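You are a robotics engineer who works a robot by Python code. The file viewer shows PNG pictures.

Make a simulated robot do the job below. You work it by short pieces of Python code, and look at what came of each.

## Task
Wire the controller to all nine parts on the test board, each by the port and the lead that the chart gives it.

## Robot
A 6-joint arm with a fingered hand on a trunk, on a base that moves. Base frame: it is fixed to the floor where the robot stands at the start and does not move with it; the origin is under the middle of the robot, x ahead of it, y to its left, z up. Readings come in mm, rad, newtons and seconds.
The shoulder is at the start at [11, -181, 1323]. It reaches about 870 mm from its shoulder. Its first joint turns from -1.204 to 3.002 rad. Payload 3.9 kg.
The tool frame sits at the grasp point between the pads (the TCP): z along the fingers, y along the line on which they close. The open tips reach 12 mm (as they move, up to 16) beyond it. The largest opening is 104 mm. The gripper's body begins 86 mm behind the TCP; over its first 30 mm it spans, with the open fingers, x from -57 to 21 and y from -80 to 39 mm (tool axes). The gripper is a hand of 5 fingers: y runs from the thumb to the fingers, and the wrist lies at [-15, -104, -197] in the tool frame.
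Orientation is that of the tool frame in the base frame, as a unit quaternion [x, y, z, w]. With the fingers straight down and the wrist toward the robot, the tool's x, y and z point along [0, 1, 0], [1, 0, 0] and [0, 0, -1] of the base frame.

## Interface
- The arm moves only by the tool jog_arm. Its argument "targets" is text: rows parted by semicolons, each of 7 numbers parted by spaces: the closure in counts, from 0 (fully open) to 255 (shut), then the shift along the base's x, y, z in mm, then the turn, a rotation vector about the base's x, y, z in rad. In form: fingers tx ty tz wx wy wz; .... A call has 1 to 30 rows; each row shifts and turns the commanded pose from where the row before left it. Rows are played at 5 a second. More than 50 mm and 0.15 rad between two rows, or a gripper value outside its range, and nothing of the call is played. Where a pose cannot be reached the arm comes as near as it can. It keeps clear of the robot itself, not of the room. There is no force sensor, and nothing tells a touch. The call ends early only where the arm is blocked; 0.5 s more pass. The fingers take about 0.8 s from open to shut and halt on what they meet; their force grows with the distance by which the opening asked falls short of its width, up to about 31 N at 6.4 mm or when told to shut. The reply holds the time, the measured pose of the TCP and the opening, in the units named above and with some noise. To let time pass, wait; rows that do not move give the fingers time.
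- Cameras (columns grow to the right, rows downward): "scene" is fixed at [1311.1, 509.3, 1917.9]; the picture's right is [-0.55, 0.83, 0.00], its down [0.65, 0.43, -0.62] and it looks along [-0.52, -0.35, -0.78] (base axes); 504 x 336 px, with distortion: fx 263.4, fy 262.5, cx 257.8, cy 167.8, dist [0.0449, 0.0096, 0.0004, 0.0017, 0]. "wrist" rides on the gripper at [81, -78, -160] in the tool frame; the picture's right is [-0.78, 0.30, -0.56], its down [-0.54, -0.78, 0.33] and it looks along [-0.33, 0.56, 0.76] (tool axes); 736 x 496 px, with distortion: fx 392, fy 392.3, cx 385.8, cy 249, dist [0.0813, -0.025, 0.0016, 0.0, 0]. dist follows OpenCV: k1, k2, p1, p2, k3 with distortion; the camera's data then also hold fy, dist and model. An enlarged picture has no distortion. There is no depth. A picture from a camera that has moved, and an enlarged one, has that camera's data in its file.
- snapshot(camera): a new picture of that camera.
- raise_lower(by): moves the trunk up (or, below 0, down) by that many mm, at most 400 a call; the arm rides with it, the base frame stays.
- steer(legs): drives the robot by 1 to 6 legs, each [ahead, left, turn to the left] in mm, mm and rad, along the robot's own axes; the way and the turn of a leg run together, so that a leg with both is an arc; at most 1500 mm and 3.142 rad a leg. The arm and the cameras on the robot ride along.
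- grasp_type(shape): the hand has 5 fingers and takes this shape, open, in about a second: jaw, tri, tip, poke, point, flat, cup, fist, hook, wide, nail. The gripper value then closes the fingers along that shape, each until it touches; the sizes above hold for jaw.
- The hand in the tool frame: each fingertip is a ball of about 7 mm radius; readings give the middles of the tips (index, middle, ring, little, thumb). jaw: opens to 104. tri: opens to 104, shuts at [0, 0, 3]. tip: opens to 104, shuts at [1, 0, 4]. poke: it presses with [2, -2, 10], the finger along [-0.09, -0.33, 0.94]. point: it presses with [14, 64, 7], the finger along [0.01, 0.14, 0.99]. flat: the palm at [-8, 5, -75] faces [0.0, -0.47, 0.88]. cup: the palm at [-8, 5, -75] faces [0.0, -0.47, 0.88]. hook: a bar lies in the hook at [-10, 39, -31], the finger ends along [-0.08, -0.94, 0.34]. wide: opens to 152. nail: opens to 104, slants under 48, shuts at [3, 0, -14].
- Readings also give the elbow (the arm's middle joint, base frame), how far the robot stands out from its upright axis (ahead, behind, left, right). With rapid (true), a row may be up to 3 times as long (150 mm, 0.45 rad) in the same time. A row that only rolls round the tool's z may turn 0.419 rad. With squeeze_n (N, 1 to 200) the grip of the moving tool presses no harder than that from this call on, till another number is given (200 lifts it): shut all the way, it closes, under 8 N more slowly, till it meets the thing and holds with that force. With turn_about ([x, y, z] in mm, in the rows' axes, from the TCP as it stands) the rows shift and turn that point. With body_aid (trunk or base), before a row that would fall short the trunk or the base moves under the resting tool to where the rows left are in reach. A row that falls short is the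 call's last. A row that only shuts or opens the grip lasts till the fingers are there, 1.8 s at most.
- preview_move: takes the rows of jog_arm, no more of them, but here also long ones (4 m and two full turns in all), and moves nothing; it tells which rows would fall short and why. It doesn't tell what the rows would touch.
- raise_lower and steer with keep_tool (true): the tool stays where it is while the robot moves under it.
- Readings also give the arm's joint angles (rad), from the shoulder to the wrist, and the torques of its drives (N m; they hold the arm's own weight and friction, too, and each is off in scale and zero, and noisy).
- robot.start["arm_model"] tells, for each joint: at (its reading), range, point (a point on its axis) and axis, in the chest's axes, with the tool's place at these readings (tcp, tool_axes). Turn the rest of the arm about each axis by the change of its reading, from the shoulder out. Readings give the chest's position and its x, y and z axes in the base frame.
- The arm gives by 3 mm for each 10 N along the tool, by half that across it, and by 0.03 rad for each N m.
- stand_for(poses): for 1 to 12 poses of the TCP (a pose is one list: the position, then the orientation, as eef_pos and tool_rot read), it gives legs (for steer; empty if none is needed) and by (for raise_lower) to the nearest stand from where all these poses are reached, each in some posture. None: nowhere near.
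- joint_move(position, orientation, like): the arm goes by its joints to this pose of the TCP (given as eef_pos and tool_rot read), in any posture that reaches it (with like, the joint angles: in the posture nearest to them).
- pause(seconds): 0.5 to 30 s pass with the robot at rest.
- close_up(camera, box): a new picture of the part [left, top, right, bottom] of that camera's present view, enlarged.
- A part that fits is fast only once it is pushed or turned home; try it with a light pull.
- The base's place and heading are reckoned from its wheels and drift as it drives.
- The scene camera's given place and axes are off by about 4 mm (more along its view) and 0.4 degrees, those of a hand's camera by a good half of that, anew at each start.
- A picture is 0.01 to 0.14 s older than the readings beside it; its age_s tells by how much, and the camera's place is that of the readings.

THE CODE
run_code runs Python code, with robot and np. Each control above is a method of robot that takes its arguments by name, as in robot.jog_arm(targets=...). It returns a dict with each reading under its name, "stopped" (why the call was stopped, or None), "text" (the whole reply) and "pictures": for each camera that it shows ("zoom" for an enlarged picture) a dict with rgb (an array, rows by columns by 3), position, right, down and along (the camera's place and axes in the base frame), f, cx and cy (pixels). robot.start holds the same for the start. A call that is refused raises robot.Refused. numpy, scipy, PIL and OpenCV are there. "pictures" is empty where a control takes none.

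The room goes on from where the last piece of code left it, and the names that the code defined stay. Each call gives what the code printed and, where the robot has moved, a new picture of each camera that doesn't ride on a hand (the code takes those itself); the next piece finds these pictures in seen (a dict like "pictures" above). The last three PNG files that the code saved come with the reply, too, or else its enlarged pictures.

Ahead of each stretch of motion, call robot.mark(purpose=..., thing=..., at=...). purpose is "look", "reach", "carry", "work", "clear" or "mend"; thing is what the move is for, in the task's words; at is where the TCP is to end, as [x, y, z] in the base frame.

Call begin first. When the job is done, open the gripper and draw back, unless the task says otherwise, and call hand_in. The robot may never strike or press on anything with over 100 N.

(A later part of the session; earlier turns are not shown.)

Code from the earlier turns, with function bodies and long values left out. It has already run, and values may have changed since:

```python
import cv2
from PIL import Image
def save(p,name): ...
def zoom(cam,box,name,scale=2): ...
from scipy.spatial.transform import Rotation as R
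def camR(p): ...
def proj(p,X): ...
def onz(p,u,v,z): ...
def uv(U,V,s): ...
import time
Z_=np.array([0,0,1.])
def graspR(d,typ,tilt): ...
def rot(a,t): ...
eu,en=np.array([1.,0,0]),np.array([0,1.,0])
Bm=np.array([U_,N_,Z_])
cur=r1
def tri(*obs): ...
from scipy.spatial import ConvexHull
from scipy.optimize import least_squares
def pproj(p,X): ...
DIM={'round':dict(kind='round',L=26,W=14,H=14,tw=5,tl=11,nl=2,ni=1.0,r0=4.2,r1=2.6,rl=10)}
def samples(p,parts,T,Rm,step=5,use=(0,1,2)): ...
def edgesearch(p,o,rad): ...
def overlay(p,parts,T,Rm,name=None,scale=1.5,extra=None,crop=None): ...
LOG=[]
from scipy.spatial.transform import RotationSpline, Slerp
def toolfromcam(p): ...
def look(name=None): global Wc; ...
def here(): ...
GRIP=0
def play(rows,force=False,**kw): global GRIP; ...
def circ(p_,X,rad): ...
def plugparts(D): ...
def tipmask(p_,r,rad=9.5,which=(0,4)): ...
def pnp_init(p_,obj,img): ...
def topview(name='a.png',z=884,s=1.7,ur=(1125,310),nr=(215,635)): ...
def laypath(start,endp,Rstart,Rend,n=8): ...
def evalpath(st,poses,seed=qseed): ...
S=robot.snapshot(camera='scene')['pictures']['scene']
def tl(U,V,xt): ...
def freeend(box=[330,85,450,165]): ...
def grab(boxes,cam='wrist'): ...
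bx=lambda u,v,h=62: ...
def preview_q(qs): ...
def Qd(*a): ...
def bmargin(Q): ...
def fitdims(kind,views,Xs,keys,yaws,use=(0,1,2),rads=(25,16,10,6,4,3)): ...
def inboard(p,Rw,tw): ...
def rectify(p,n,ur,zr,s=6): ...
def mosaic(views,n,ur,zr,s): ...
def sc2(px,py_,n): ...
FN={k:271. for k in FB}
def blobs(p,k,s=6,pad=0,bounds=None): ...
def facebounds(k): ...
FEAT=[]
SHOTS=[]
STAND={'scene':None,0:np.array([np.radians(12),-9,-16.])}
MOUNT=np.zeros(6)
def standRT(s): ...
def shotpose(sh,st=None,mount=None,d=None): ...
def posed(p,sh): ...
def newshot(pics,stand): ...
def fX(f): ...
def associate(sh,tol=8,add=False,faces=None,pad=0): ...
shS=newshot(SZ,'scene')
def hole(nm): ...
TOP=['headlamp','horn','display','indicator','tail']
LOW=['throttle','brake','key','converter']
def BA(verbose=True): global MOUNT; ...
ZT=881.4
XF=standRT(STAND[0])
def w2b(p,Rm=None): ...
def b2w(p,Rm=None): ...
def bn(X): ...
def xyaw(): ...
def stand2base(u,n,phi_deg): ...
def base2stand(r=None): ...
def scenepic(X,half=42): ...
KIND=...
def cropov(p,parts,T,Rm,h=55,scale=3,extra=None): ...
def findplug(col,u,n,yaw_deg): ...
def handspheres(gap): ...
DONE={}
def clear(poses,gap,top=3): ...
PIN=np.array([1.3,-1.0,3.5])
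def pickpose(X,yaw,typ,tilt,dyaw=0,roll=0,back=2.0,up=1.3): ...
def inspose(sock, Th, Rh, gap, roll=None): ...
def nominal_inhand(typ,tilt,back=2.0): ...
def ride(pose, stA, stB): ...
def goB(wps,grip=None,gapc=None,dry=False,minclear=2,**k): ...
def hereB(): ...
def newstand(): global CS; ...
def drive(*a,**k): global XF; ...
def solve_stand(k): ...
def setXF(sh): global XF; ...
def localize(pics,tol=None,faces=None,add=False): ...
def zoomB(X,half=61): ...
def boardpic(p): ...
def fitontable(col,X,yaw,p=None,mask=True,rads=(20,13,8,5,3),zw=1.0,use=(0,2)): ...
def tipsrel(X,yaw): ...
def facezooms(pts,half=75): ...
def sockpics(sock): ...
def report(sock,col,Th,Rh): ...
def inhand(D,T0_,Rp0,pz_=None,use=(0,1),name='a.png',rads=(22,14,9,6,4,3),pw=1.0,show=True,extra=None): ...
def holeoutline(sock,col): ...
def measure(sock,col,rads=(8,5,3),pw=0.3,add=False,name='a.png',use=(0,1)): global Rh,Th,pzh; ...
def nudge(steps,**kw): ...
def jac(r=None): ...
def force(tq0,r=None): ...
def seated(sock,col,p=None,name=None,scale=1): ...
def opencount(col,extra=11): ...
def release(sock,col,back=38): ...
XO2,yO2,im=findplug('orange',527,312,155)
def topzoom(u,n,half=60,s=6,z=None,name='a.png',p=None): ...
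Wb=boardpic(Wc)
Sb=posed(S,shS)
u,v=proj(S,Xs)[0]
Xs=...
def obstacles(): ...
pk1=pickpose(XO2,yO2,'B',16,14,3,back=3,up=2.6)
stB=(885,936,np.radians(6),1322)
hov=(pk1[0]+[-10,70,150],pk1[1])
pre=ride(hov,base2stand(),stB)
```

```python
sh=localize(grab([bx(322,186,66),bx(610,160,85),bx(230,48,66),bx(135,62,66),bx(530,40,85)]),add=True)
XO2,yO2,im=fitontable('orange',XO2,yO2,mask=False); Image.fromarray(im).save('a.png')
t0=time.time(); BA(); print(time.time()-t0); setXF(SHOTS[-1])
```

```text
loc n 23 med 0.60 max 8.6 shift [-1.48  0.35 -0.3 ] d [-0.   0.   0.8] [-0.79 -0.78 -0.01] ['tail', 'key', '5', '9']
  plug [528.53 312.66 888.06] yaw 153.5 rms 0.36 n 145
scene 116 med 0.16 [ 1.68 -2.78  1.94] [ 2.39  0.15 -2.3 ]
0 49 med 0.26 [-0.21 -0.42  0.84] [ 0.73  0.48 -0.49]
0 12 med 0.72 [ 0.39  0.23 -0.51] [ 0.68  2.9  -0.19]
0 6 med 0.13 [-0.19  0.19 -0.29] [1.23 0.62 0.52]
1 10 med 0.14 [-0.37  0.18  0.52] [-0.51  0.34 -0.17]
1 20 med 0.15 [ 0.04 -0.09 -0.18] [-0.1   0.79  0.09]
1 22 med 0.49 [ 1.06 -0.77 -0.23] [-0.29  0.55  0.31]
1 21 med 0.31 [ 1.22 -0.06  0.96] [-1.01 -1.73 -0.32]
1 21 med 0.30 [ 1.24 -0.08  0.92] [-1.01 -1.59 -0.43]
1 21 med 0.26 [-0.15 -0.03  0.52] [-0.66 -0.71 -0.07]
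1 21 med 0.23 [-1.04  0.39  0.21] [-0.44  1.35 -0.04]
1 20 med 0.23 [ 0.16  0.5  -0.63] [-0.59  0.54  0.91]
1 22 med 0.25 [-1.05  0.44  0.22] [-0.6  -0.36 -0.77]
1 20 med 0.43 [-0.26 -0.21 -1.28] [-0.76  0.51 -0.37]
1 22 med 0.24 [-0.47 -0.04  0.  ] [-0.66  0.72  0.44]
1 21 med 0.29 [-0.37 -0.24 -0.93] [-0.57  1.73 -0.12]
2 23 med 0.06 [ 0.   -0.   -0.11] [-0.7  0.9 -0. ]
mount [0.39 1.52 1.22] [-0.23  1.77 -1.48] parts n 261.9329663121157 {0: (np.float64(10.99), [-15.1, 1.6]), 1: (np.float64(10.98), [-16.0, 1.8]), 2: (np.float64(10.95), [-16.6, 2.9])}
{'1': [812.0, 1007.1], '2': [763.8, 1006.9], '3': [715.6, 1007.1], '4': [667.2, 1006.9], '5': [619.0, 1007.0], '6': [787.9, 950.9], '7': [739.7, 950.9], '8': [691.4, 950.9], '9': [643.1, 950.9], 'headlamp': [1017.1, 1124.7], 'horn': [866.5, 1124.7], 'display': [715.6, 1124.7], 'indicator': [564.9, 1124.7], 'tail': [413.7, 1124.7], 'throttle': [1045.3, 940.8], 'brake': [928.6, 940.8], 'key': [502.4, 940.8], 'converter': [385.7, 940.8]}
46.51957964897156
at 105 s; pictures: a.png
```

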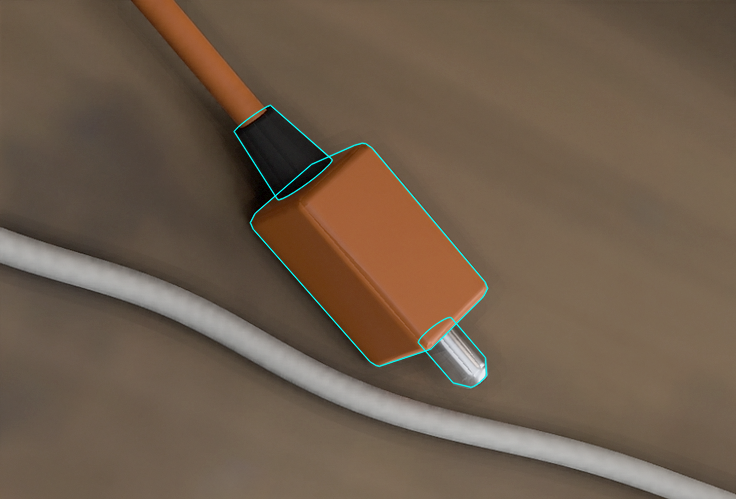

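```python
HD=0.1
def fX(f): return np.array([f['u'],FN[f['face']]+(HD if f['name'] else 0),f['z']])
def hole(nm):
    f=[f for f in FEAT if f['name']==nm][0]; return np.array([f['u'],FN[f['face']],f['z']])
def BA(shots,verbose=True):
    global MOUNT,HD
    sk=sorted({s['stand'] for s in shots if s['stand']!='scene'}); nf=len(FEAT); idn={f['name']:i for i,f in enumerate(FEAT) if f['name']}
    x0=np.r_[[v for f in FEAT for v in (f['u'],f['z'])],FN['horn'],HD,MOUNT,np.concatenate([STAND[k] for k in sk]),np.concatenate([s['d'] for s in shots])]
    o1=2*nf; o2=o1+2; o3=o2+6; o4=o3+3*len(sk); isc=np.array([f['face']=='ctrl' for f in FEAT]); ish=np.array([bool(f['name']) for f in FEAT])
    OB=[np.array(s['obs']).reshape(-1,5) for s in shots]; cache={}
    def parts(x):
        F=np.c_[x[0:o1:2],np.where(isc,FN['ctrl'],x[o1])+ish*x[o1+1],x[1:o1:2]]; out=[]
        for j,(s,ob) in enumerate(zip(shots,OB)):
            st=None if s['stand']=='scene' else x[o3+3*sk.index(s['stand']):][:3]; key=(j,None if st is None else st.tobytes(),x[o2:o3].tobytes(),x[o4+6*j:o4+6*j+6].tobytes())
            if key not in cache: cache[key]=shotpose(s,st,x[o2:o3],x[o4+6*j:o4+6*j+6])
            pc,Rc=cache[key]; c_=(F[ob[:,0].astype(int)]-pc)@Rc.T
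            out.append((c_[:,:2]/c_[:,2:]-ob[:,1:3])*np.minimum(ob[:,3:4],2400)/(0.5 if s['stand']!='scene' else 0.3))
        return F,out
    def res(x):
        F,out=parts(x); rr=np.concatenate([o.ravel() for o in out]); rr=np.sign(rr)*1.2*np.sqrt(np.log1p((rr/1.2)**2))
        pr=[rr,x[o2:o3]/np.r_[[2]*3,[0.004]*3],(x[:o1]-x0[:o1])*0.02]
        for j,s in enumerate(shots): pr.append(x[o4+6*j:o4+6*j+6]/(np.r_[[10]*3,[0.01]*3] if s['stand']=='scene' else np.r_[[0.8]*3,[0.002]*3]))
        for row in (list('6789'),TOP,LOW):
            z=F[[idn[k] for k in row],2]; pr.append((z-z.mean())/0.05)
        pr.append((F[[idn[k] for k in '12345'],2]-1008.4)/0.03); pr.append((F[[idn[k] for k in '162738495'],0]-(715.6+24*np.arange(4,-5,-1)))/0.03)
        pr.append((F[[idn[k] for k in TOP],0]-(715.6+150*np.arange(2,-3,-1)))/0.1)
        return np.concatenate(pr)
    x=least_squares(res,x0,x_scale='jac',max_nfev=25).x; F,out=parts(x)
    for f,X in zip(FEAT,F): f['u'],f['z']=X[0],X[2]
    for k in FN:
        if k!='ctrl': FN[k]=x[o1]
    HD=x[o1+1]; MOUNT=x[o2:o3].copy()
    for i,k in enumerate(sk): STAND[k]=x[o3+3*i:o3+3*i+3].copy()
    for j,s in enumerate(shots): s['d']=x[o4+6*j:o4+6*j+6].copy()
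    print('med',[round(float(np.median(np.abs(o))),2) for o in out],'dz',[round(float(s['d'][2]),1) for s in shots])
    print('mount',MOUNT[:3],MOUNT[3:]*1000,'parts n %.2f HD %.2f'%(FN['horn'],HD)); print({k:hole(k)[[0,2]].round(1).tolist() for k in list('39')+TOP+LOW})
BA(SHOTS); setXF(SHOTS[-1])
XO2,yO2,im=fitontable('orange',XO2,yO2,mask=False,zw=0.01); Image.new('RGB',(8,8)).save('a.png')
print(findplug('orange',529,313,153)[:2])
```

```text
med [0.08, 0.17, 0.19, 0.16, 0.18, 0.16, 0.26, 0.21, 0.21, 0.17, 0.15, 0.18, 0.2, 0.26, 0.18, 0.16, 0.05] dz [-0.8, 0.1, -0.3, -0.4, 0.6, 0.2, -0.2, 1.0, 1.0, 0.5, 0.2, -0.6, 0.2, -1.3, 0.0, -1.0, -0.2]
mount [0.65 1.26 0.64] [ 0.53  0.78 -1.49] parts n 262.09 HD 0.36
{'3': [715.6, 1008.4], '9': [643.6, 952.4], 'headlamp': [1015.6, 1125.4], 'horn': [865.6, 1125.4], 'display': [715.6, 1125.4], 'indicator': [565.6, 1125.4], 'tail': [415.6, 1125.4], 'throttle': [1043.6, 942.5], 'brake': [927.6, 942.5], 'key': [503.7, 942.5], 'converter': [387.7, 942.5]}
  plug [528.34 313.05 887.88] yaw 153.4 rms 0.36 n 145
orange [528.78 313.1 ] yaw 154.4 rms 0.18
(array([528.78, 313.1 , 888.35]), np.float64(2.6944185576780826))
at 105 s; pictures: a.png
```

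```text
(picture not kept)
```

```python
pk1=pickpose(XO2,yO2,'B',16,14,3,back=3,up=2.4)
goB([(pk1[0]+[-2,22,60],pk1[1]),(pk1[0]+[0,3,18],pk1[1]),pk1],v=26)
X1,y1,im=fitontable('orange',XO2,yO2,rads=(14,9,6,4,3)); Image.fromarray(im).save('a.png'); tipsrel(X1,y1); save(Wc,'b.png')
```

```text
9 rows margin 0.41 sv 84 step 0.10 qend [30, 13, 65, -13, -60, 14] [('key', 'idx', 6.9), ('key^', 'ring', 11.3), ('ctrl', 'palm', 15.6)]
  err [ 3.1  -0.27  1.15] [ 3.65 -1.4   2.37] gap 18.5 t 107.1
  plug [529.89 312.24 888.08] yaw 153.6 rms 0.44 n 131
  tips in plug frame [-6.62 17.03  5.02] [  0.39 -18.02   4.38]
at 107 s; pictures: scene, a.png, b.png
```

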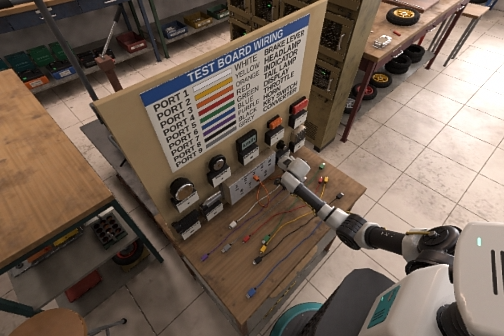

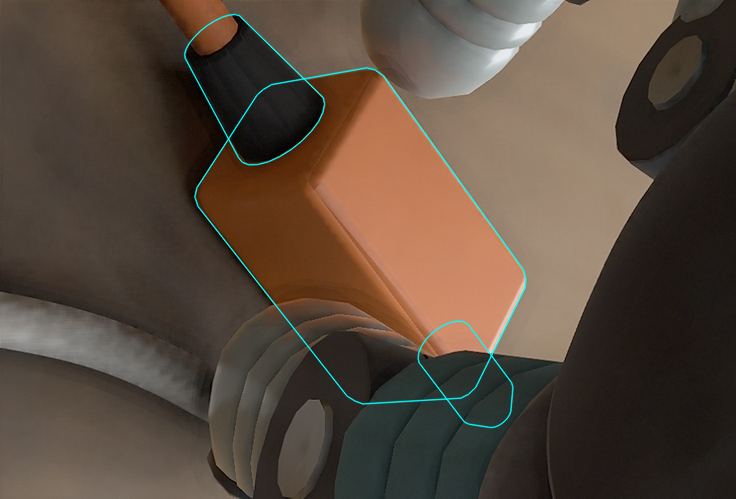

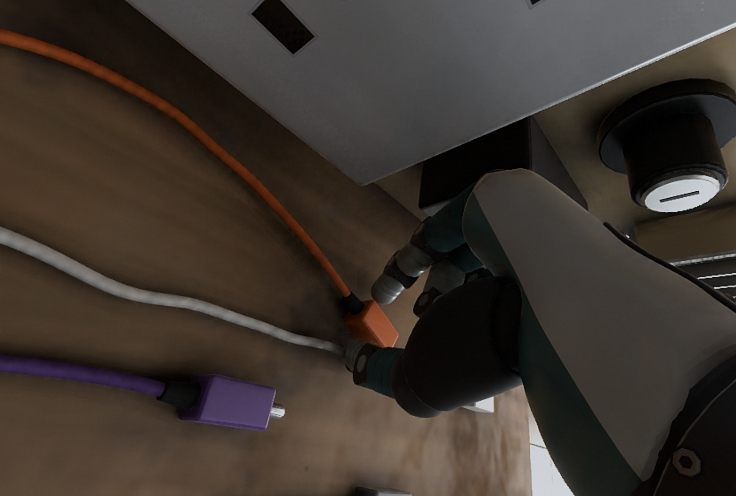

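```python
play([[opencount('orange',1),*(XF[0].T@[0,0,-1.2]),0,0,0],[opencount('orange',0),*(XF[0].T@[0,0,-1.2]),0,0,0],[255,0,0,0,0,0,0]],squeeze_n=6); print(cur['fingertips'],cur['finger_gap'])
p0,R0_=hereB(); Th,Rh=R0_.T@(X1-p0),R0_.T@rot(Z_,y1+0.1)
Th,Rh,pzh=inhand(DIM['round'],Th,Rh,use=(0,2)); print('plug',p0+R0_@Th,R0_@Rh[:,0],R0_@Rh[:,2])
```

```text
[[0.9, 10.3, 3.7], [-8.5, -4.0, -53.2], [-25.2, -6.6, -61.1], [-36.3, -7.7, -67.8], [-0.6, -14.6, 1.6]] 12.9
  in hand [-2.08 -1.97  6.54] axis [-0.96 -0.1   0.27] rms 0.41 n 109 tips [-4.83 11.73  2.54] [ -1.49 -13.06   3.68]
plug [528.65 313.89 888.15] [-0.95  0.31  0.  ] [ 0. -0.  1.]
at 108 s; pictures: scene, a.png
```

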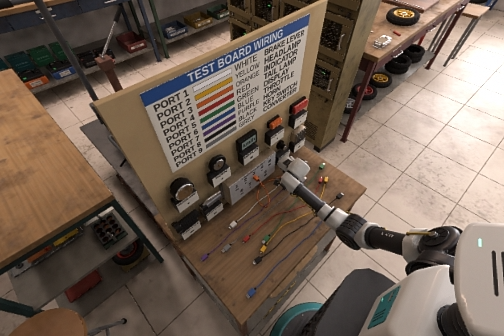

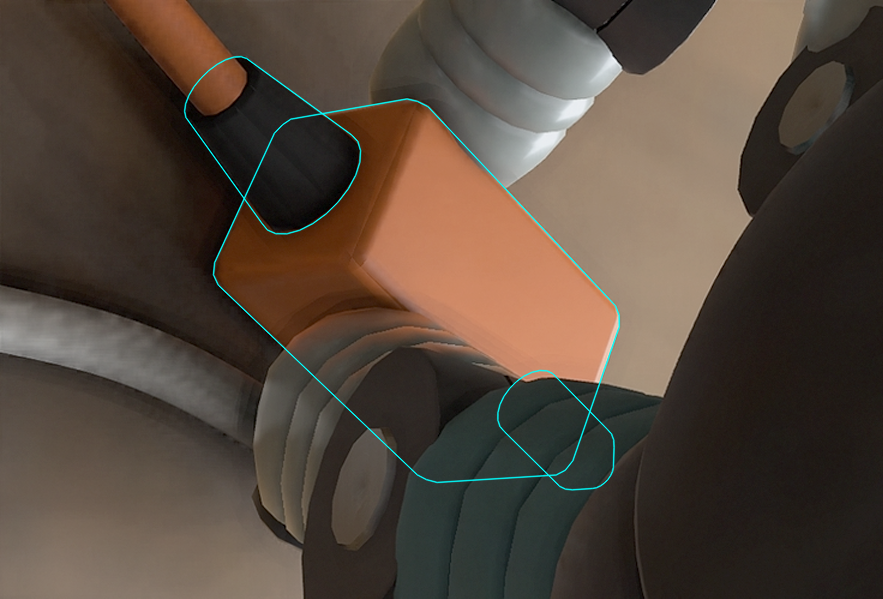

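```python
p0,R0_=hereB(); ft=np.array(cur['fingertips']); pc_=(ft[0]+ft[4])/2; c0=p0+R0_@pc_
Rz_=rot(Z_,np.radians(24)); R1_=Rz_@R0_; ax=Rz_@R0_@Rh[:,1]; c1=np.array([498,353,c0[2]])
P_=lambda c_,Rm:(c_-Rm@pc_,Rm)
sg=1 if (rot(ax,0.3)@R1_)[2,2]>R1_[2,2] else -1
robot.mark(purpose='carry',thing='orange lead, other plug',at=b2w(c1).tolist())
goB([P_(c0+[0,2,10],R0_),P_(c1+[4,-6,10],rot(Z_,np.radians(20))@R0_),P_(c1,R1_)],v=20,gapc=12)
robot.mark(purpose='work',thing='orange plug, tilt the grip',at=b2w(c1).tolist())
goB([P_(c1-[0,0,0.9*k],rot(ax,sg*np.radians(12*k))@R1_) for k in (1,2,3)],w=0.12,gapc=12,kw=dict(squeeze_n=2.5))
p0,R0_=hereB(); Rp=rot(Z_,np.radians(186)); Tp=p0+R0_@pc_+Rp[:,0]*3; Tp[2]=ZT+7
Th,Rh,pzh=inhand(DIM['round'],R0_.T@(Tp-p0),R0_.T@Rp,use=(0,2)); print('plug',p0+R0_@Th,R0_@Rh[:,0],R0_@Rh[:,2]); save(Wc,'b.png')
```

```text
6 rows margin 0.47 sv 89 step 0.15 qend [18, 26, 81, 18, -58, -13] [('key', 'idx', 8.3), ('key^', 'ring', 12.2), ('ctrl', 'palm', 15.0)]
  err [-0.43 -1.04 -0.52] [-5.99  0.91 -0.42] gap 11.6 t 110.2
8 rows margin 0.39 sv 64 step 0.15 qend [16, 12, 72, -36, -45, -8] [('table', 'idx', 5.8), ('key^', 'ring', 49.2), ('ctrl', 'mid', 49.9)]
  err [ 1.23 -0.77  0.62] [-2.32 -4.76 -2.44] gap 10.5 t 112.2
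  in hand [-0.85 -0.72  6.93] axis [-0.62 -0.08  0.78] rms 0.34 n 67 tips [-3.84 12.46 -0.16] [ -2.31 -12.58   1.85]
plug [495.65 350.03 887.27] [-0.99 -0.14  0.  ] [ 0.01 -0.01  1.  ]
at 112 s; pictures: scene, a.png, b.png
```

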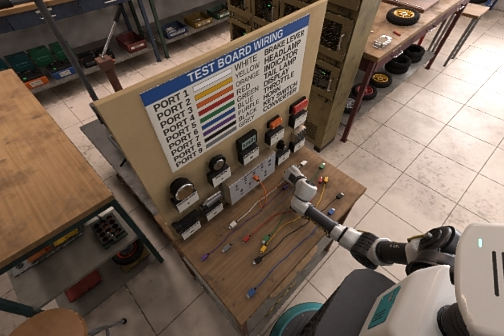

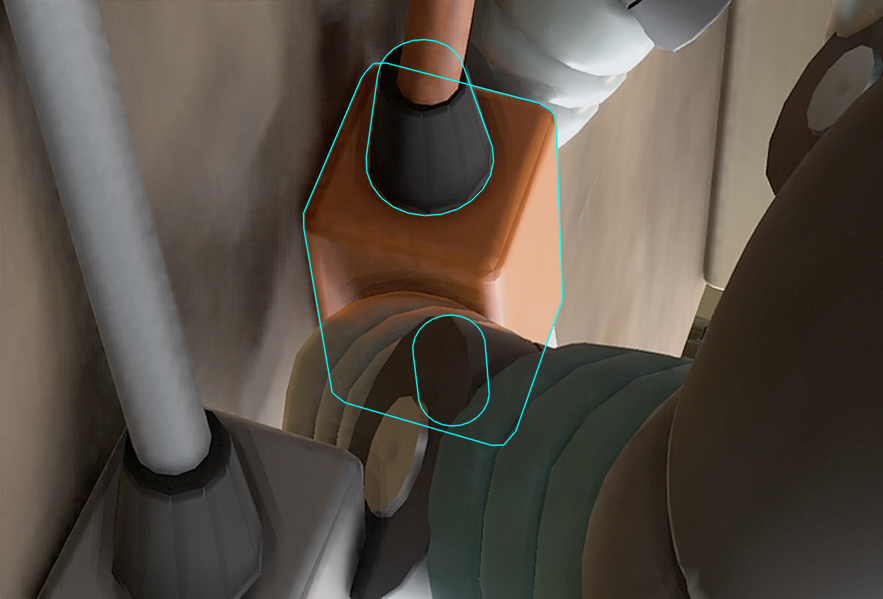

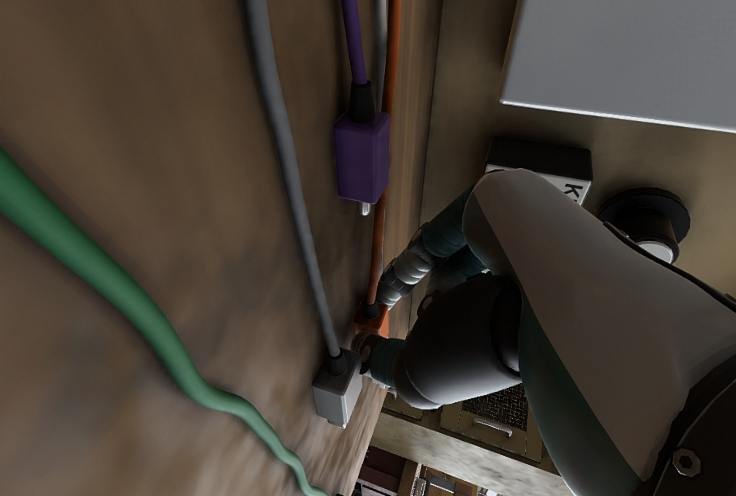

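```python
play([[255,0,0,0,0,0,0]],squeeze_n=200,force=True)
p0,R0_=hereB(); ip=inspose('indicator',Th,Rh,9+14)
robot.mark(purpose='carry',thing='orange lead to the indicator',at=b2w(inspose('indicator',Th,Rh,0)[0]).tolist())
sl=Slerp([0,1],R.from_matrix([R0_,ip[1]]))
goB([(p0+[0,3,25],R0_),(np.array([525,370,1010.]),sl(0.45).as_matrix()),(ip[0]+[-5,30,-10],sl(0.9).as_matrix()),ip],v=36,gapc=12)
def handmask(p,margin=1.5,skip=()):
    # outlines of the hand's spheres in a picture posed in the board frame
    pt,Rt=hereB_cached; ft=np.array(cur['fingertips']); nm,P,r_=handspheres(np.linalg.norm(ft[0]-ft[4])-14); P[0]=ft[0]; P[18]=ft[4]; X=P@Rt.T+pt; out=[]
    for i in range(len(P)):
        j=i+1 if i+1<len(P) and nm[i+1]==nm[i] else i
        if nm[i] in skip: continue
        pts=np.vstack([pproj(p,circ(p,X[k],r_[k]+margin)) for k in (i,j)]); out.append(pts[ConvexHull(pts).vertices])
    return out
def measure2(sock,col,rads=(10,6,4,3),pw=0.3,add=False,name='a.png',usew=(0,2),uses=(0,1),scene=True,loc=True):
    global Th,Rh,hereB_cached
    look()
    if loc: localize(sockpics(sock),add=add)
    D=DIM[KIND[col]]; parts=plugparts(D); pt,Rt=hereB_cached=hereB(); ft=np.array(cur['fingertips'])
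    pw_=zoomB(pt+Rt@(Th+Rh[:,0]*3)); sgn=np.sign((ft[0]-Th)@Rh[:,1]); ci=Th+Rh@np.array([(ft[0]-Th)@Rh[:,0],sgn*D['W']/2,D['H']/2-1]); a_,b_=toolfromcam(pw_)
    pw_['mask']=tipmask(pw_,cur,which=(4,))+[pproj(pw_,circ(pw_,a_+b_@ci,5.0))]; pw_=boardpic(pw_); views=[pw_]
    if scene:
        ps=scenepic(pt+Rt@Th); ps['mask']=handmask(ps,skip=('th',) if Rh[0,0]<0 else ('idx','mid','ring','lit')); views.append(ps)
    T0_,Rp0=Th,Rh
    def mk(x,iv): return parts,pt+Rt@x[:3],Rt@R.from_rotvec(x[3:6]).as_matrix()@Rp0
    x=np.r_[T0_,0,0,0]
    for rad in rads:
        obs=[]
        for iv,p in enumerate(views):
            o=samples(p,*mk(x,iv),use=(usew,uses)[iv],step=(5,1.5)[iv])
            e,w=edgesearch(p,o,rad if iv==0 else max(1.5,rad/4)) if len(o) else (o[:,4:6],o[:,0]); obs.append((o,e,w*(1,2.0)[iv]))
        off=np.cumsum([0]+[len(P) for P in parts]); AP=np.vstack(parts)
        def rs(x):
            out=[]
            for iv,(p,(o,e,w)) in enumerate(zip(views,obs)):
                _,T,Rm=mk(x,iv); pr=pproj(p,AP@Rm.T+T); k=o[:,0].astype(int); X=pr[off[k]+o[:,1].astype(int)]*(1-o[:,3:4])+pr[off[k]+o[:,2].astype(int)]*o[:,3:4]
                d=((X-e)*o[:,6:8]).sum(1); sc=max(0.7,rad/5)*(1,0.45)[iv]; out.append(w*np.sign(d)*sc*np.sqrt(np.log1p((d/sc)**2)))
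            return out
        def res(x):
            Rp=R.from_rotvec(x[3:6]).as_matrix()@Rp0
            return np.r_[np.concatenate(rs(x)),(x[:3]-T0_)*0.3*pw,x[3:6]*8*pw,(((ft[0]+ft[4])/2-x[:3])@Rp[:,1]-YC*np.sign(Rp[1,1]))*1.5]
        x=least_squares(res,x,x_scale='jac').x
    Th,Rh=x[:3],R.from_rotvec(x[3:6]).as_matrix()@Rp0; rr=rs(x)
    print('  in hand',Th,'axis',Rh[:,0],'rms',[(round(float(np.sqrt((r_**2).mean())),2),len(r_)) for r_ in rr],'tips',(ft[0]-Th)@Rh,(ft[4]-Th)@Rh)
    ho=[np.array([w2b(q) for q in holeoutline(sock,col)])+en*HD]; im=overlay(pw_,*mk(x,0),scale=1,extra=ho)
    if scene: im=np.hstack([im[:492],cropov(ps,*mk(x,1),h=41,scale=6,extra=ho)[:492]])
    Image.fromarray(im).save(name); return report(sock,col,Th,Rh)
YC=-0.5
measure2('indicator','orange',rads=(20,13,8,5,3),add=True); save(Wc,'b.png')
```

```text
15 rows margin 0.39 sv 59 step 0.20 qend [34, 45, 89, 82, -75, -100] [('table', 'idx', 13.3), ('indicator', 'th', 32.1), ('indicator^', 'th', 43.3)]
  err [-0.72  1.22 -3.8 ] [ 0.33  3.56 -1.09] gap 8.7 t 116.5
localize failed 1
  in hand [-3.1   1.56  5.39] axis [-0.6   0.02  0.8 ] rms [(0.31, 44), (0.63, 25)] tips [-3.25  9.81 -2.56] [ -8.37 -11.52  -4.8 ]
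  tip-hole (u,n,z) [ 3.77 14.76 -2.  ] angles about (u,n,z) deg [ 1.55 -1.4   4.97]
at 118 s; pictures: scene, a.png, b.png
```

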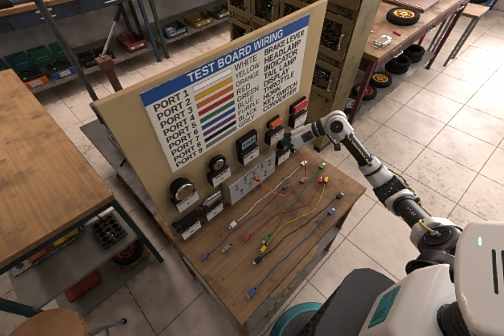

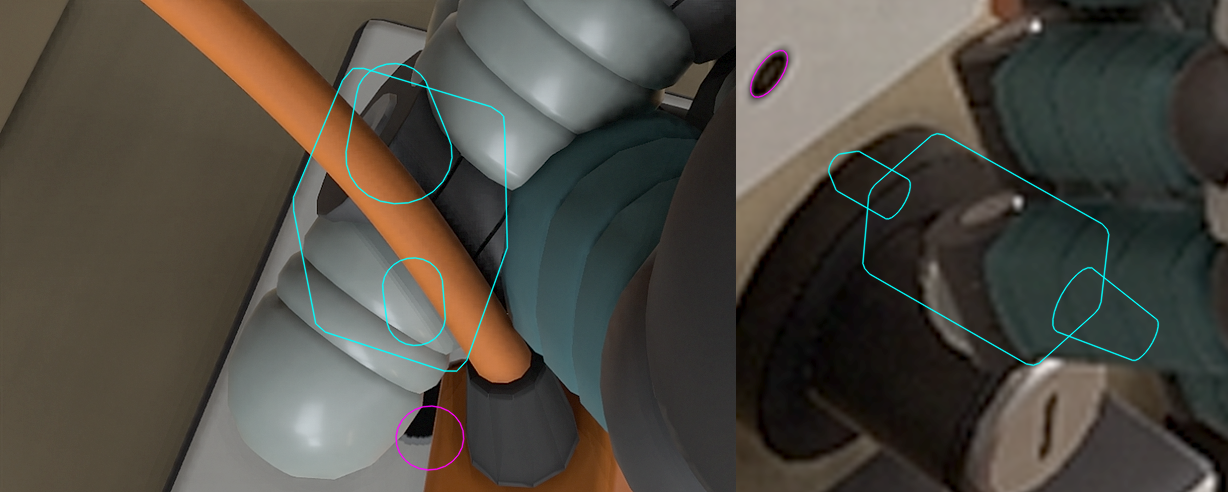

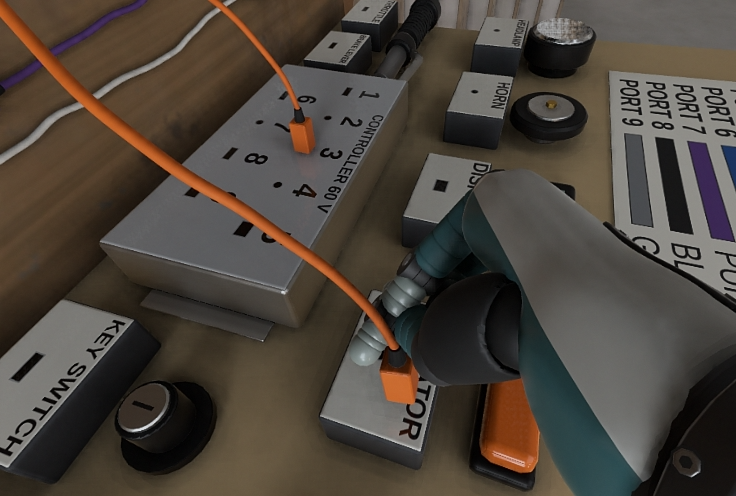

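```python
for r_ in LOG[-3:]: print(r_['time_s'],r_['finger_gap'],r_['fingertips'])
zoom('wrist',[290,230,530,430],'a.png',1.6); zoom('scene',[255,115,339,171],'b.png',2.5);
```

```text
112.2 10.5 [[1.0, 12.0, 4.7], [-7.6, -3.2, -53.5], [-24.5, -5.9, -59.9], [-36.2, -6.8, -67.4], [-0.2, -13.1, 3.3]]
112.9 8.9 [[0.7, 11.4, 4.0], [-8.3, -3.1, -55.7], [-24.7, -5.9, -62.9], [-37.9, -7.3, -68.1], [-1.1, -11.4, 2.1]]
116.5 8.7 [[0.7, 11.4, 4.0], [-8.6, -2.1, -58.0], [-24.6, -4.7, -64.8], [-36.7, -4.5, -70.3], [6.0, -9.9, 2.0]]
at 119 s; pictures: a.png, b.png
```

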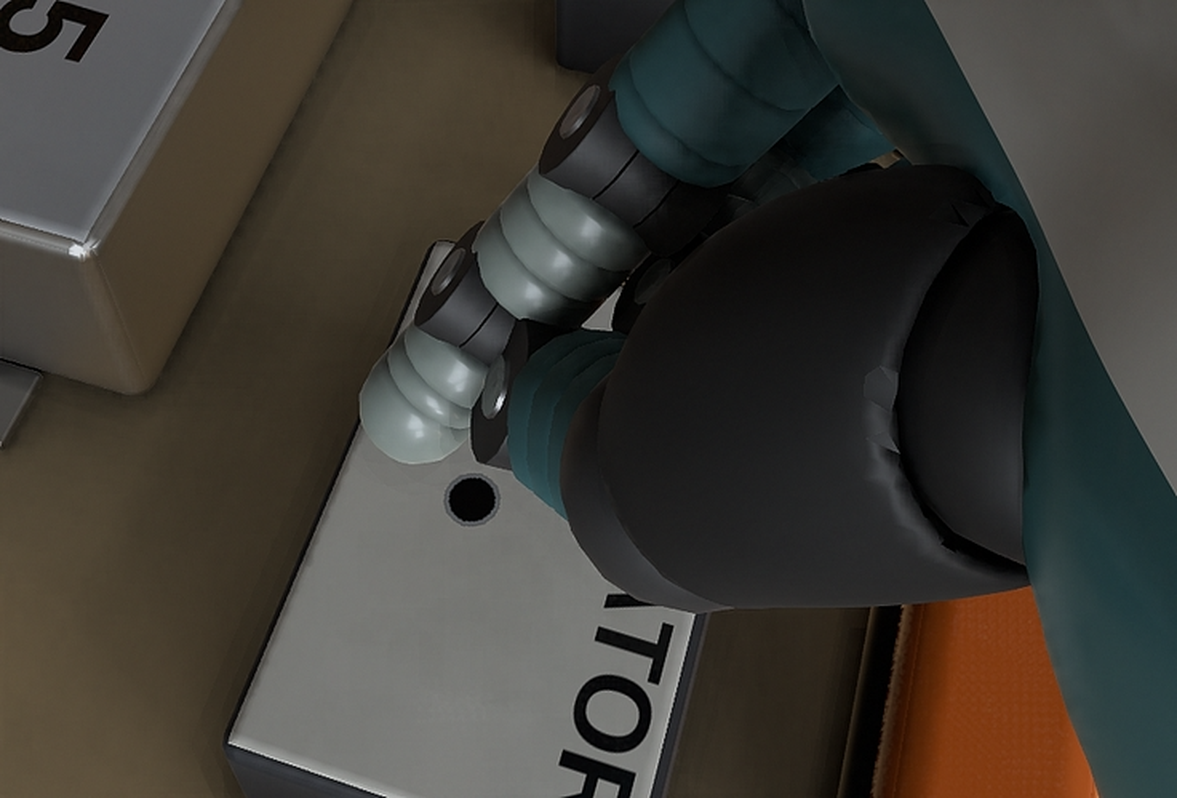

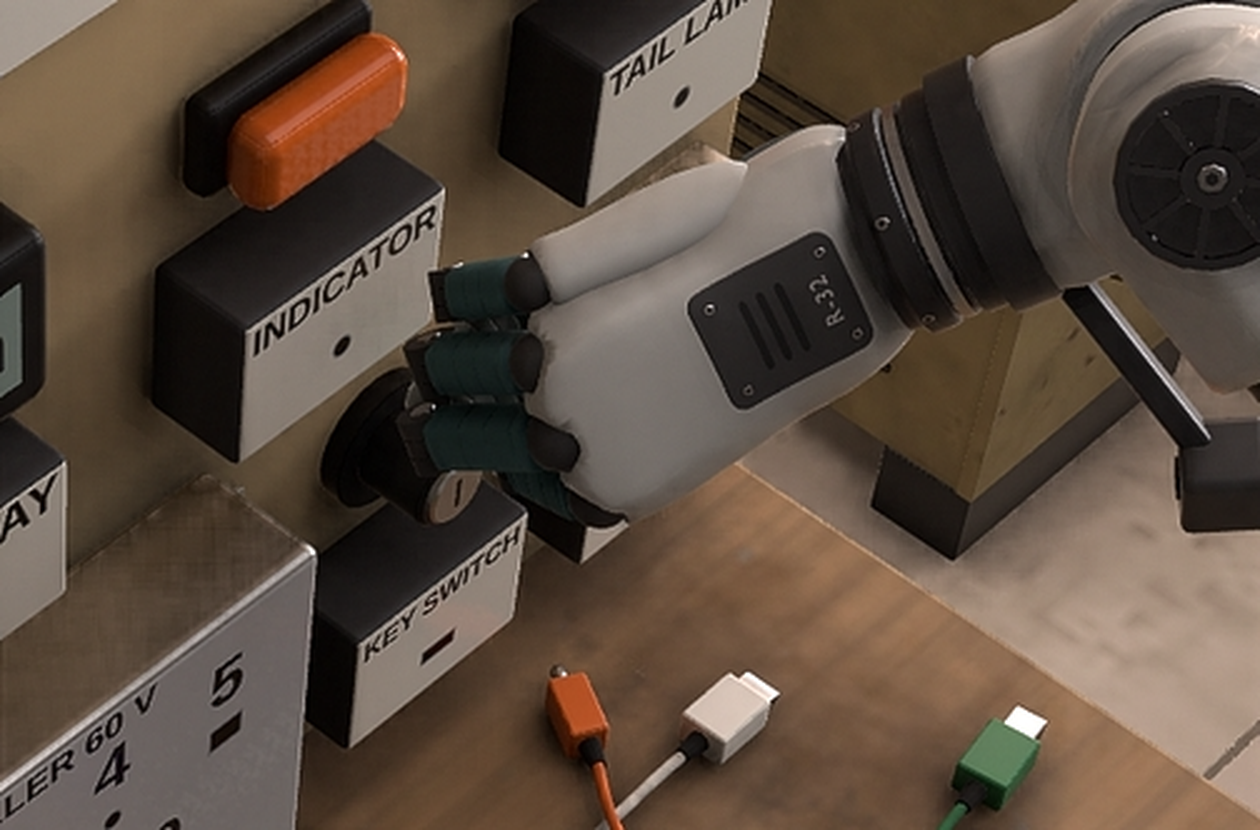

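```python
pf=scenepic([455,290,ZT+7]); X=onz(posed(robot.close_up(camera='scene',box=[255,115,339,171])['pictures']['zoom'],shS),*uv(577,713,2.5),ZT+7); print(X)
XO4,yO4,im=findplug('orange',X[0],X[1],235)
Image.fromarray(np.hstack([topzoom(480,330,100,4,name=None)[:560],cv2.resize(im,(560,560))])).save('a.png'); topview('b.png',s=1.3);
for tl_ in (42,48):
  for dy in (-15,0): print(tl_,dy,clear([pickpose(XO4,yO4,'B',tl_,dy,0)],24),clear([pickpose(XO4,yO4,'A',40,dy,0)],24))
```

```text
[454.57 288.05 888.4 ]
orange [455.41 288.6 ] yaw 240.4 rms 0.20
42 -15 [('table', 'idx', 10.9), ('key', 'lit', 14.5), ('key^', 'lit', 15.7)] [('ctrl', 'wr', -7.3), ('indicator', 'cam', 3.2), ('table', 'idx', 12.1)]
42 0 [('table', 'idx', 10.9), ('key', 'lit', 17.2), ('key^', 'lit', 21.8)] [('ctrl', 'cam', 11.8), ('table', 'idx', 12.1), ('indicator', 'cam', 15.8)]
48 -15 [('table', 'idx', 9.7), ('key', 'ring', 18.3), ('key^', 'lit', 21.0)] [('ctrl', 'wr', -7.3), ('indicator', 'cam', 3.2), ('table', 'idx', 12.1)]
48 0 [('table', 'idx', 9.7), ('key', 'ring', 23.2), ('key^', 'lit', 28.8)] [('ctrl', 'cam', 11.8), ('table', 'idx', 12.1), ('indicator', 'cam', 15.8)]
at 119 s; pictures: a.png, b.png
```

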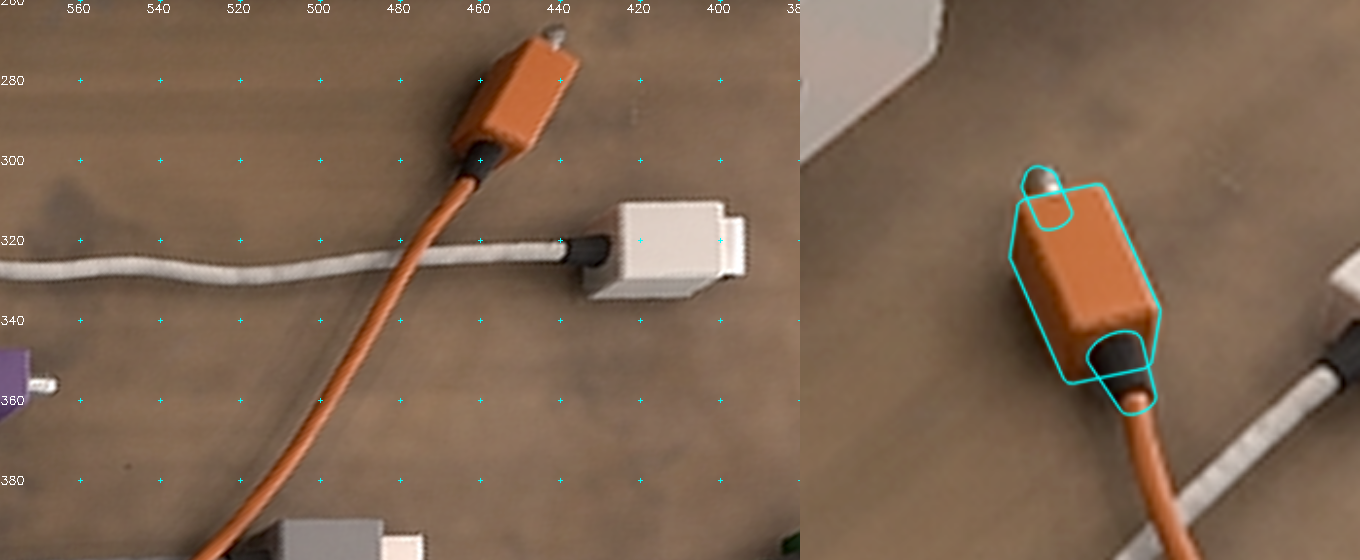

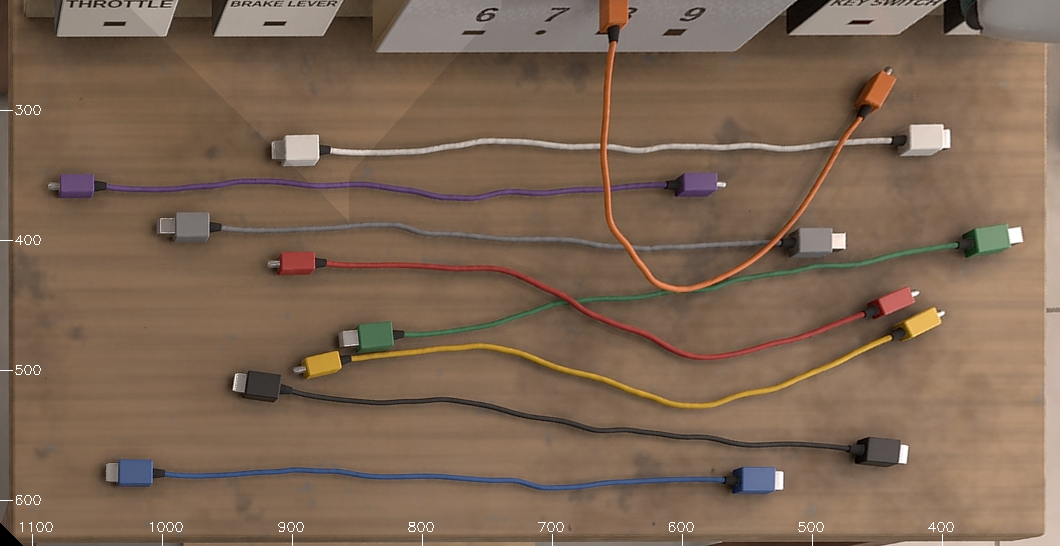

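```python
pk=pickpose(XO4,yO4,'B',48,0,0,back=1,up=0.6)
robot.mark(purpose='mend',thing='orange plug that slipped',at=b2w(pk[0]).tolist())
p0,R0_=hereB(); sl=Slerp([0,1],R.from_matrix([R0_,pk[1]]))
goB([(p0+[-15,35,-25],sl(0.2).as_matrix()),(pk[0]+[12,32,80],sl(0.85).as_matrix()),(pk[0]+[4,8,24],pk[1])],opencount('orange'),v=34,gspan=(0,0.25)); print(cur['fingertips'])
localize(facezooms([hole('key')+[20,0,15],hole('key')+[-20,0,15],hole('9'),hole('8')+[0,0,10],hole('5')],80),add=True)
X1,y1,im=fitontable('orange',XO4,yO4,rads=(16,10,6,4,3)); Image.fromarray(im).save('a.png'); tipsrel(X1,y1); save(Wc,'b.png')
```

```text
10 rows margin 0.70 sv 58 step 0.15 qend [20, 35, 72, 58, -42, -92] [('key', 'idx', 21.1), ('key^', 'lit', 30.6), ('table', 'idx', 33.0)]
  err [-0.9   3.43  1.71] [1.47 0.65 5.87] gap 25.3 t 121.5
[[0.2, 19.6, 3.9], [-7.9, -4.0, -46.9], [-24.7, -6.7, -55.1], [-36.2, -7.5, -61.5], [0.7, -20.6, 3.8]]
localize failed 1
  plug [456.1  291.72 887.37] yaw 240.3 rms 0.29 n 159
  tips in plug frame [-8.52 18.6  27.86] [ -8.66 -21.6   27.61]
at 122 s; pictures: scene, a.png, b.png
```

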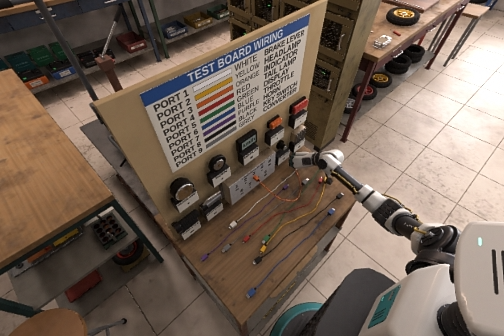

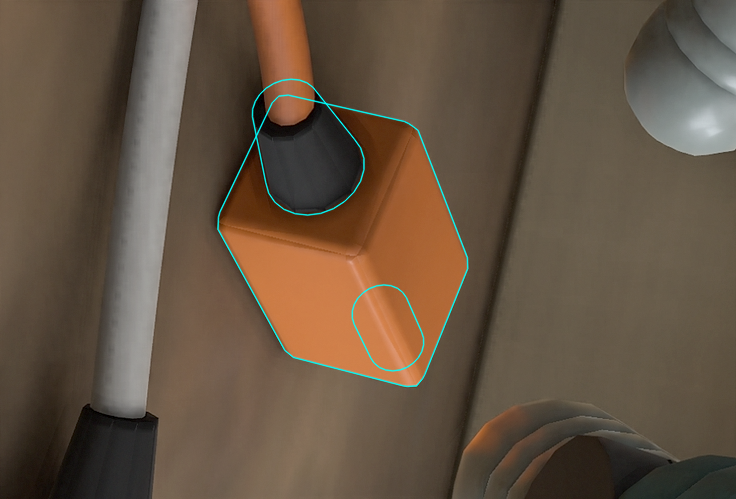

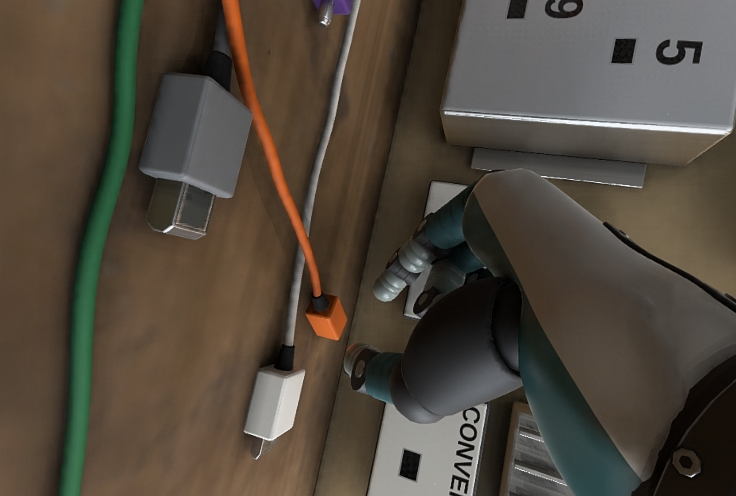

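```python
HANDPOLY=np.array([(736,285),(610,215),(530,162),(475,166),(425,215),(368,285),(338,350),(350,392),(410,428),(520,400),(560,496),(736,496)],np.float32)
def autopics(nmax=5,near=None,half=80):
    Wb=boardpic(Wc); F=np.array([fX(f) for f in FEAT]); c_=(F-Wb['position'])@camR(Wb).T; ok=c_[:,2]>40
    q=np.full((len(F),2),-99.); q[ok]=pproj(Wb,F[ok]); ok&=(np.abs(c_[:,0]/c_[:,2])<1.1)&(np.abs(c_[:,1]/c_[:,2])<0.8); q[ok]=proj(Wb,F[ok]) if ok.any() else 0
    ok&=(q[:,0]>12)&(q[:,0]<724)&(q[:,1]>12)&(q[:,1]<484)&np.array([cv2.pointPolygonTest(HANDPOLY,(float(a),float(b)),True)<-6 for a,b in q])
    w=ok*np.array([2.0 if f['name'] else 1.0 for f in FEAT])*np.clip(250/np.linalg.norm(c_,axis=1),0,1.3)**2
    if near is not None: w=w*(0.3+np.exp(-np.linalg.norm(F-near,axis=1)/80))
    out=[]; hv=half*0.674
    for k in range(nmax):
        if w.max()<=0: break
        C=np.clip(q[w>0],[half,hv],[736-half,496-hv]); C=np.vstack([C,np.clip(C+[30,0],[half,hv],[736-half,496-hv]),np.clip(C-[30,0],[half,hv],[736-half,496-hv])])
        ins=(np.abs(C[:,None,0]-q[None,:,0])<half-11)&(np.abs(C[:,None,1]-q[None,:,1])<hv-11); sc=ins@w; j=sc.argmax()
        if sc[j]<=0: break
        out+=grab([[C[j,0]-half,C[j,1]-hv,C[j,0]+half,C[j,1]+hv]]); w=w*~ins[j]
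    return out
def sockpics(sock): return autopics(5,hole(sock))
def loc(near=None,add=False):
    look(); P=autopics(5,near)
    return localize(P,add=add) if P else print('no faces in view')
loc(add=True); X1,y1,im=fitontable('orange',XO4,yO4,rads=(16,10,6,4,3))
def pickpose(X,yaw,typ,tilt,dyaw=0,roll=0,back=1.0,up=0.6):
    d=np.array([np.cos(yaw),np.sin(yaw),0]); d2=rot(Z_,np.radians(dyaw))@d; Rm=rot(d2,np.radians(roll))@graspR(d2,typ,tilt)
    return np.array(X)+Z_*up-d*back-Rm@PIN,Rm
pk=pickpose(X1,y1,'B',48)
goB([(pk[0]+[0,0,10],pk[1]),pk],v=14)
X1,y1,im=fitontable('orange',X1,y1,rads=(14,9,6,4,3)); Image.fromarray(im).save('a.png'); tipsrel(X1,y1);
```

```text
loc n 7 med 0.59 max 8.4 shift [-0.6  -3.12  0.9 ] d [-0.27 -0.69 -0.43] [ 1.13  1.44 -1.61] ['converter', '5']
  plug [454.92 288.76 887.81] yaw 240.1 rms 0.25 n 159
4 rows margin 0.80 sv 52 step 0.06 qend [23, 34, 65, 61, -40, -99] [('table', 'idx', 8.4), ('key', 'idx', 19.2), ('key^', 'lit', 26.7)]
  err [-0.69 -2.1  -0.17] [ 0.23 -4.29 -0.44] gap 25.3 t 123.5
  plug [453.97 288.4  887.31] yaw 240.1 rms 0.24 n 107
  tips in plug frame [ 1.41 21.7   1.54] [  1.   -18.5    1.09]
at 124 s; pictures: scene, a.png
```

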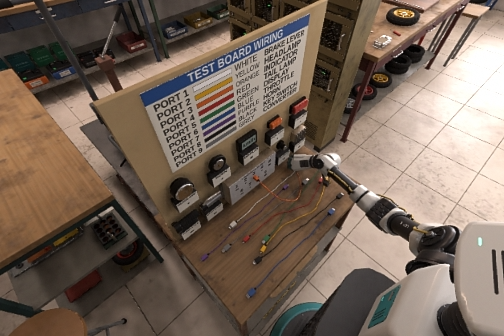

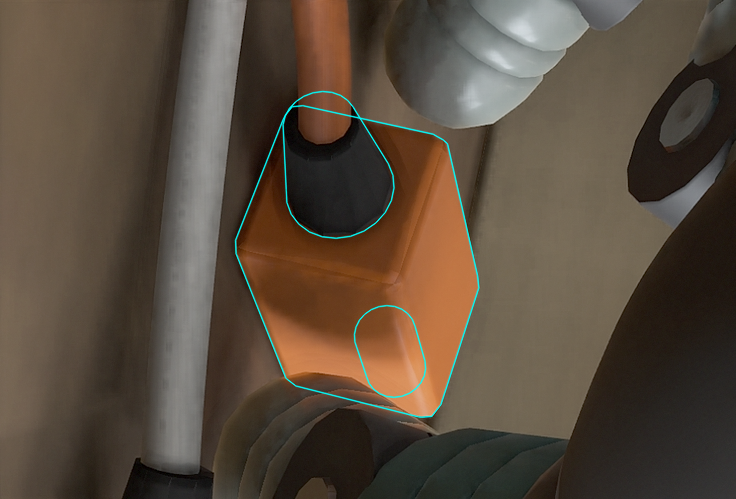

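```python
def closeon(col,X,yaw,back=1.0,up=0.5,sq=14):
    global Th,Rh
    o=tipsrel(X,yaw); m=(o[0]+o[1])/2; Rp=rot(Z_,yaw); d=Rp@(np.array([-back,0,up])-m)
    pre=[[GRIP,*(XF[0].T@d),0,0,0]] if np.abs(d).max()>0.7 else []
    play(pre+[[255,0,0,0,0,0,0]],squeeze_n=sq,force=True); print('  ',cur['fingertips'][0],cur['fingertips'][4],cur['finger_gap'])
    p0,R0_=hereB(); ft=np.array(cur['fingertips']); Rh=R0_.T@Rp; Th=(ft[0]+ft[4])/2+Rh@np.array([back,0,-up])
    Th,Rh,_=inhand(DIM[KIND[col]],Th,Rh,use=(0,2),rads=(16,10,6,4,3))
closeon('orange',X1,y1)
```

```text
tips in plug frame [ 1.41 21.7   1.54] [  1.   -18.5    1.09]
   [0.8, 11.4, 3.8] [0.3, -11.9, 2.3] 10.7
  in hand [ 0.95 -0.27  4.88] axis [-0.67 -0.02  0.74] rms 0.39 n 69 tips [-0.92 11.64  1.1 ] [ -1.27 -11.7    1.95]
at 125 s; pictures: scene, a.png
```

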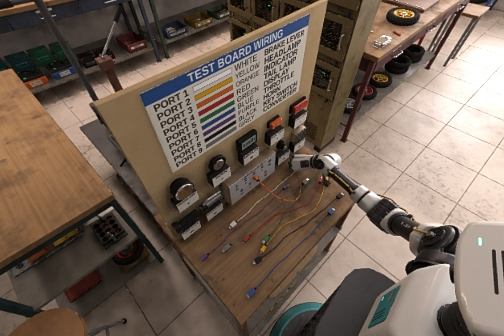

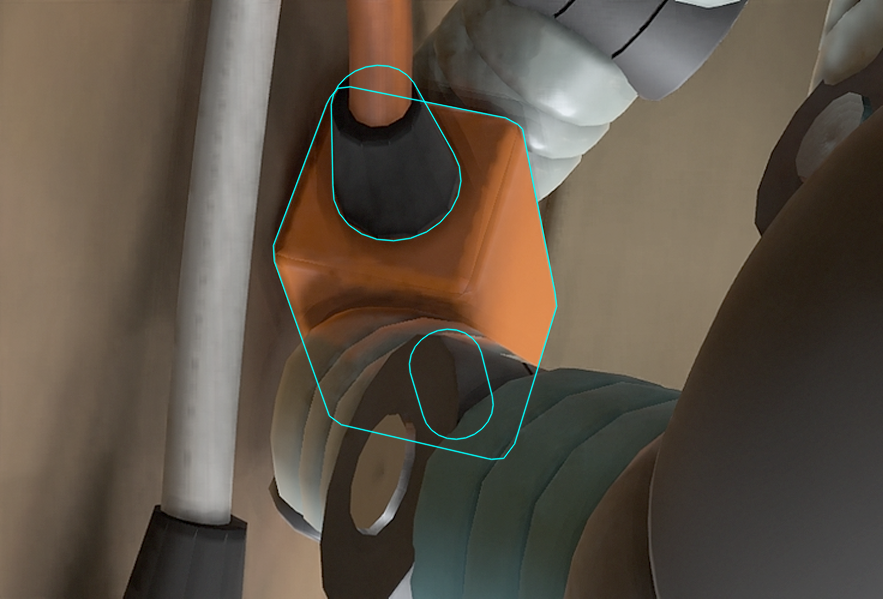

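```python
p0,R0_=hereB(); ip=inspose('indicator',Th,Rh,9+14); sl=Slerp([0,1],R.from_matrix([R0_,ip[1]]))
robot.mark(purpose='carry',thing='orange lead to the indicator',at=b2w(inspose('indicator',Th,Rh,0)[0]).tolist())
goB([(p0+[3,6,18],R0_),(p0+[30,35,70],sl(0.4).as_matrix())],v=30,gapc=12); print(cur['fingertips'][0],cur['fingertips'][4])
Th,Rh,_=inhand(DIM['round'],Th,Rh,use=(0,2),rads=(12,8,5,3))
```

```text
5 rows margin 0.80 sv 52 step 0.10 qend [14, 44, 85, 73, -49, -96] [('table', 'idx', 12.6), ('key', 'ring', 23.9), ('key^', 'lit', 29.2)]
  err [-0.97 -0.2  -0.39] [-2.32  6.03  1.31] gap 10.7 t 126.8
[0.8, 11.4, 3.8] [0.3, -11.9, 2.3]
  in hand [ 0.88 -0.28  4.85] axis [-0.68 -0.02  0.74] rms 0.24 n 69 tips [-0.93 11.64  1.12] [ -1.27 -11.7    1.8 ]
at 127 s; pictures: scene, a.png
```

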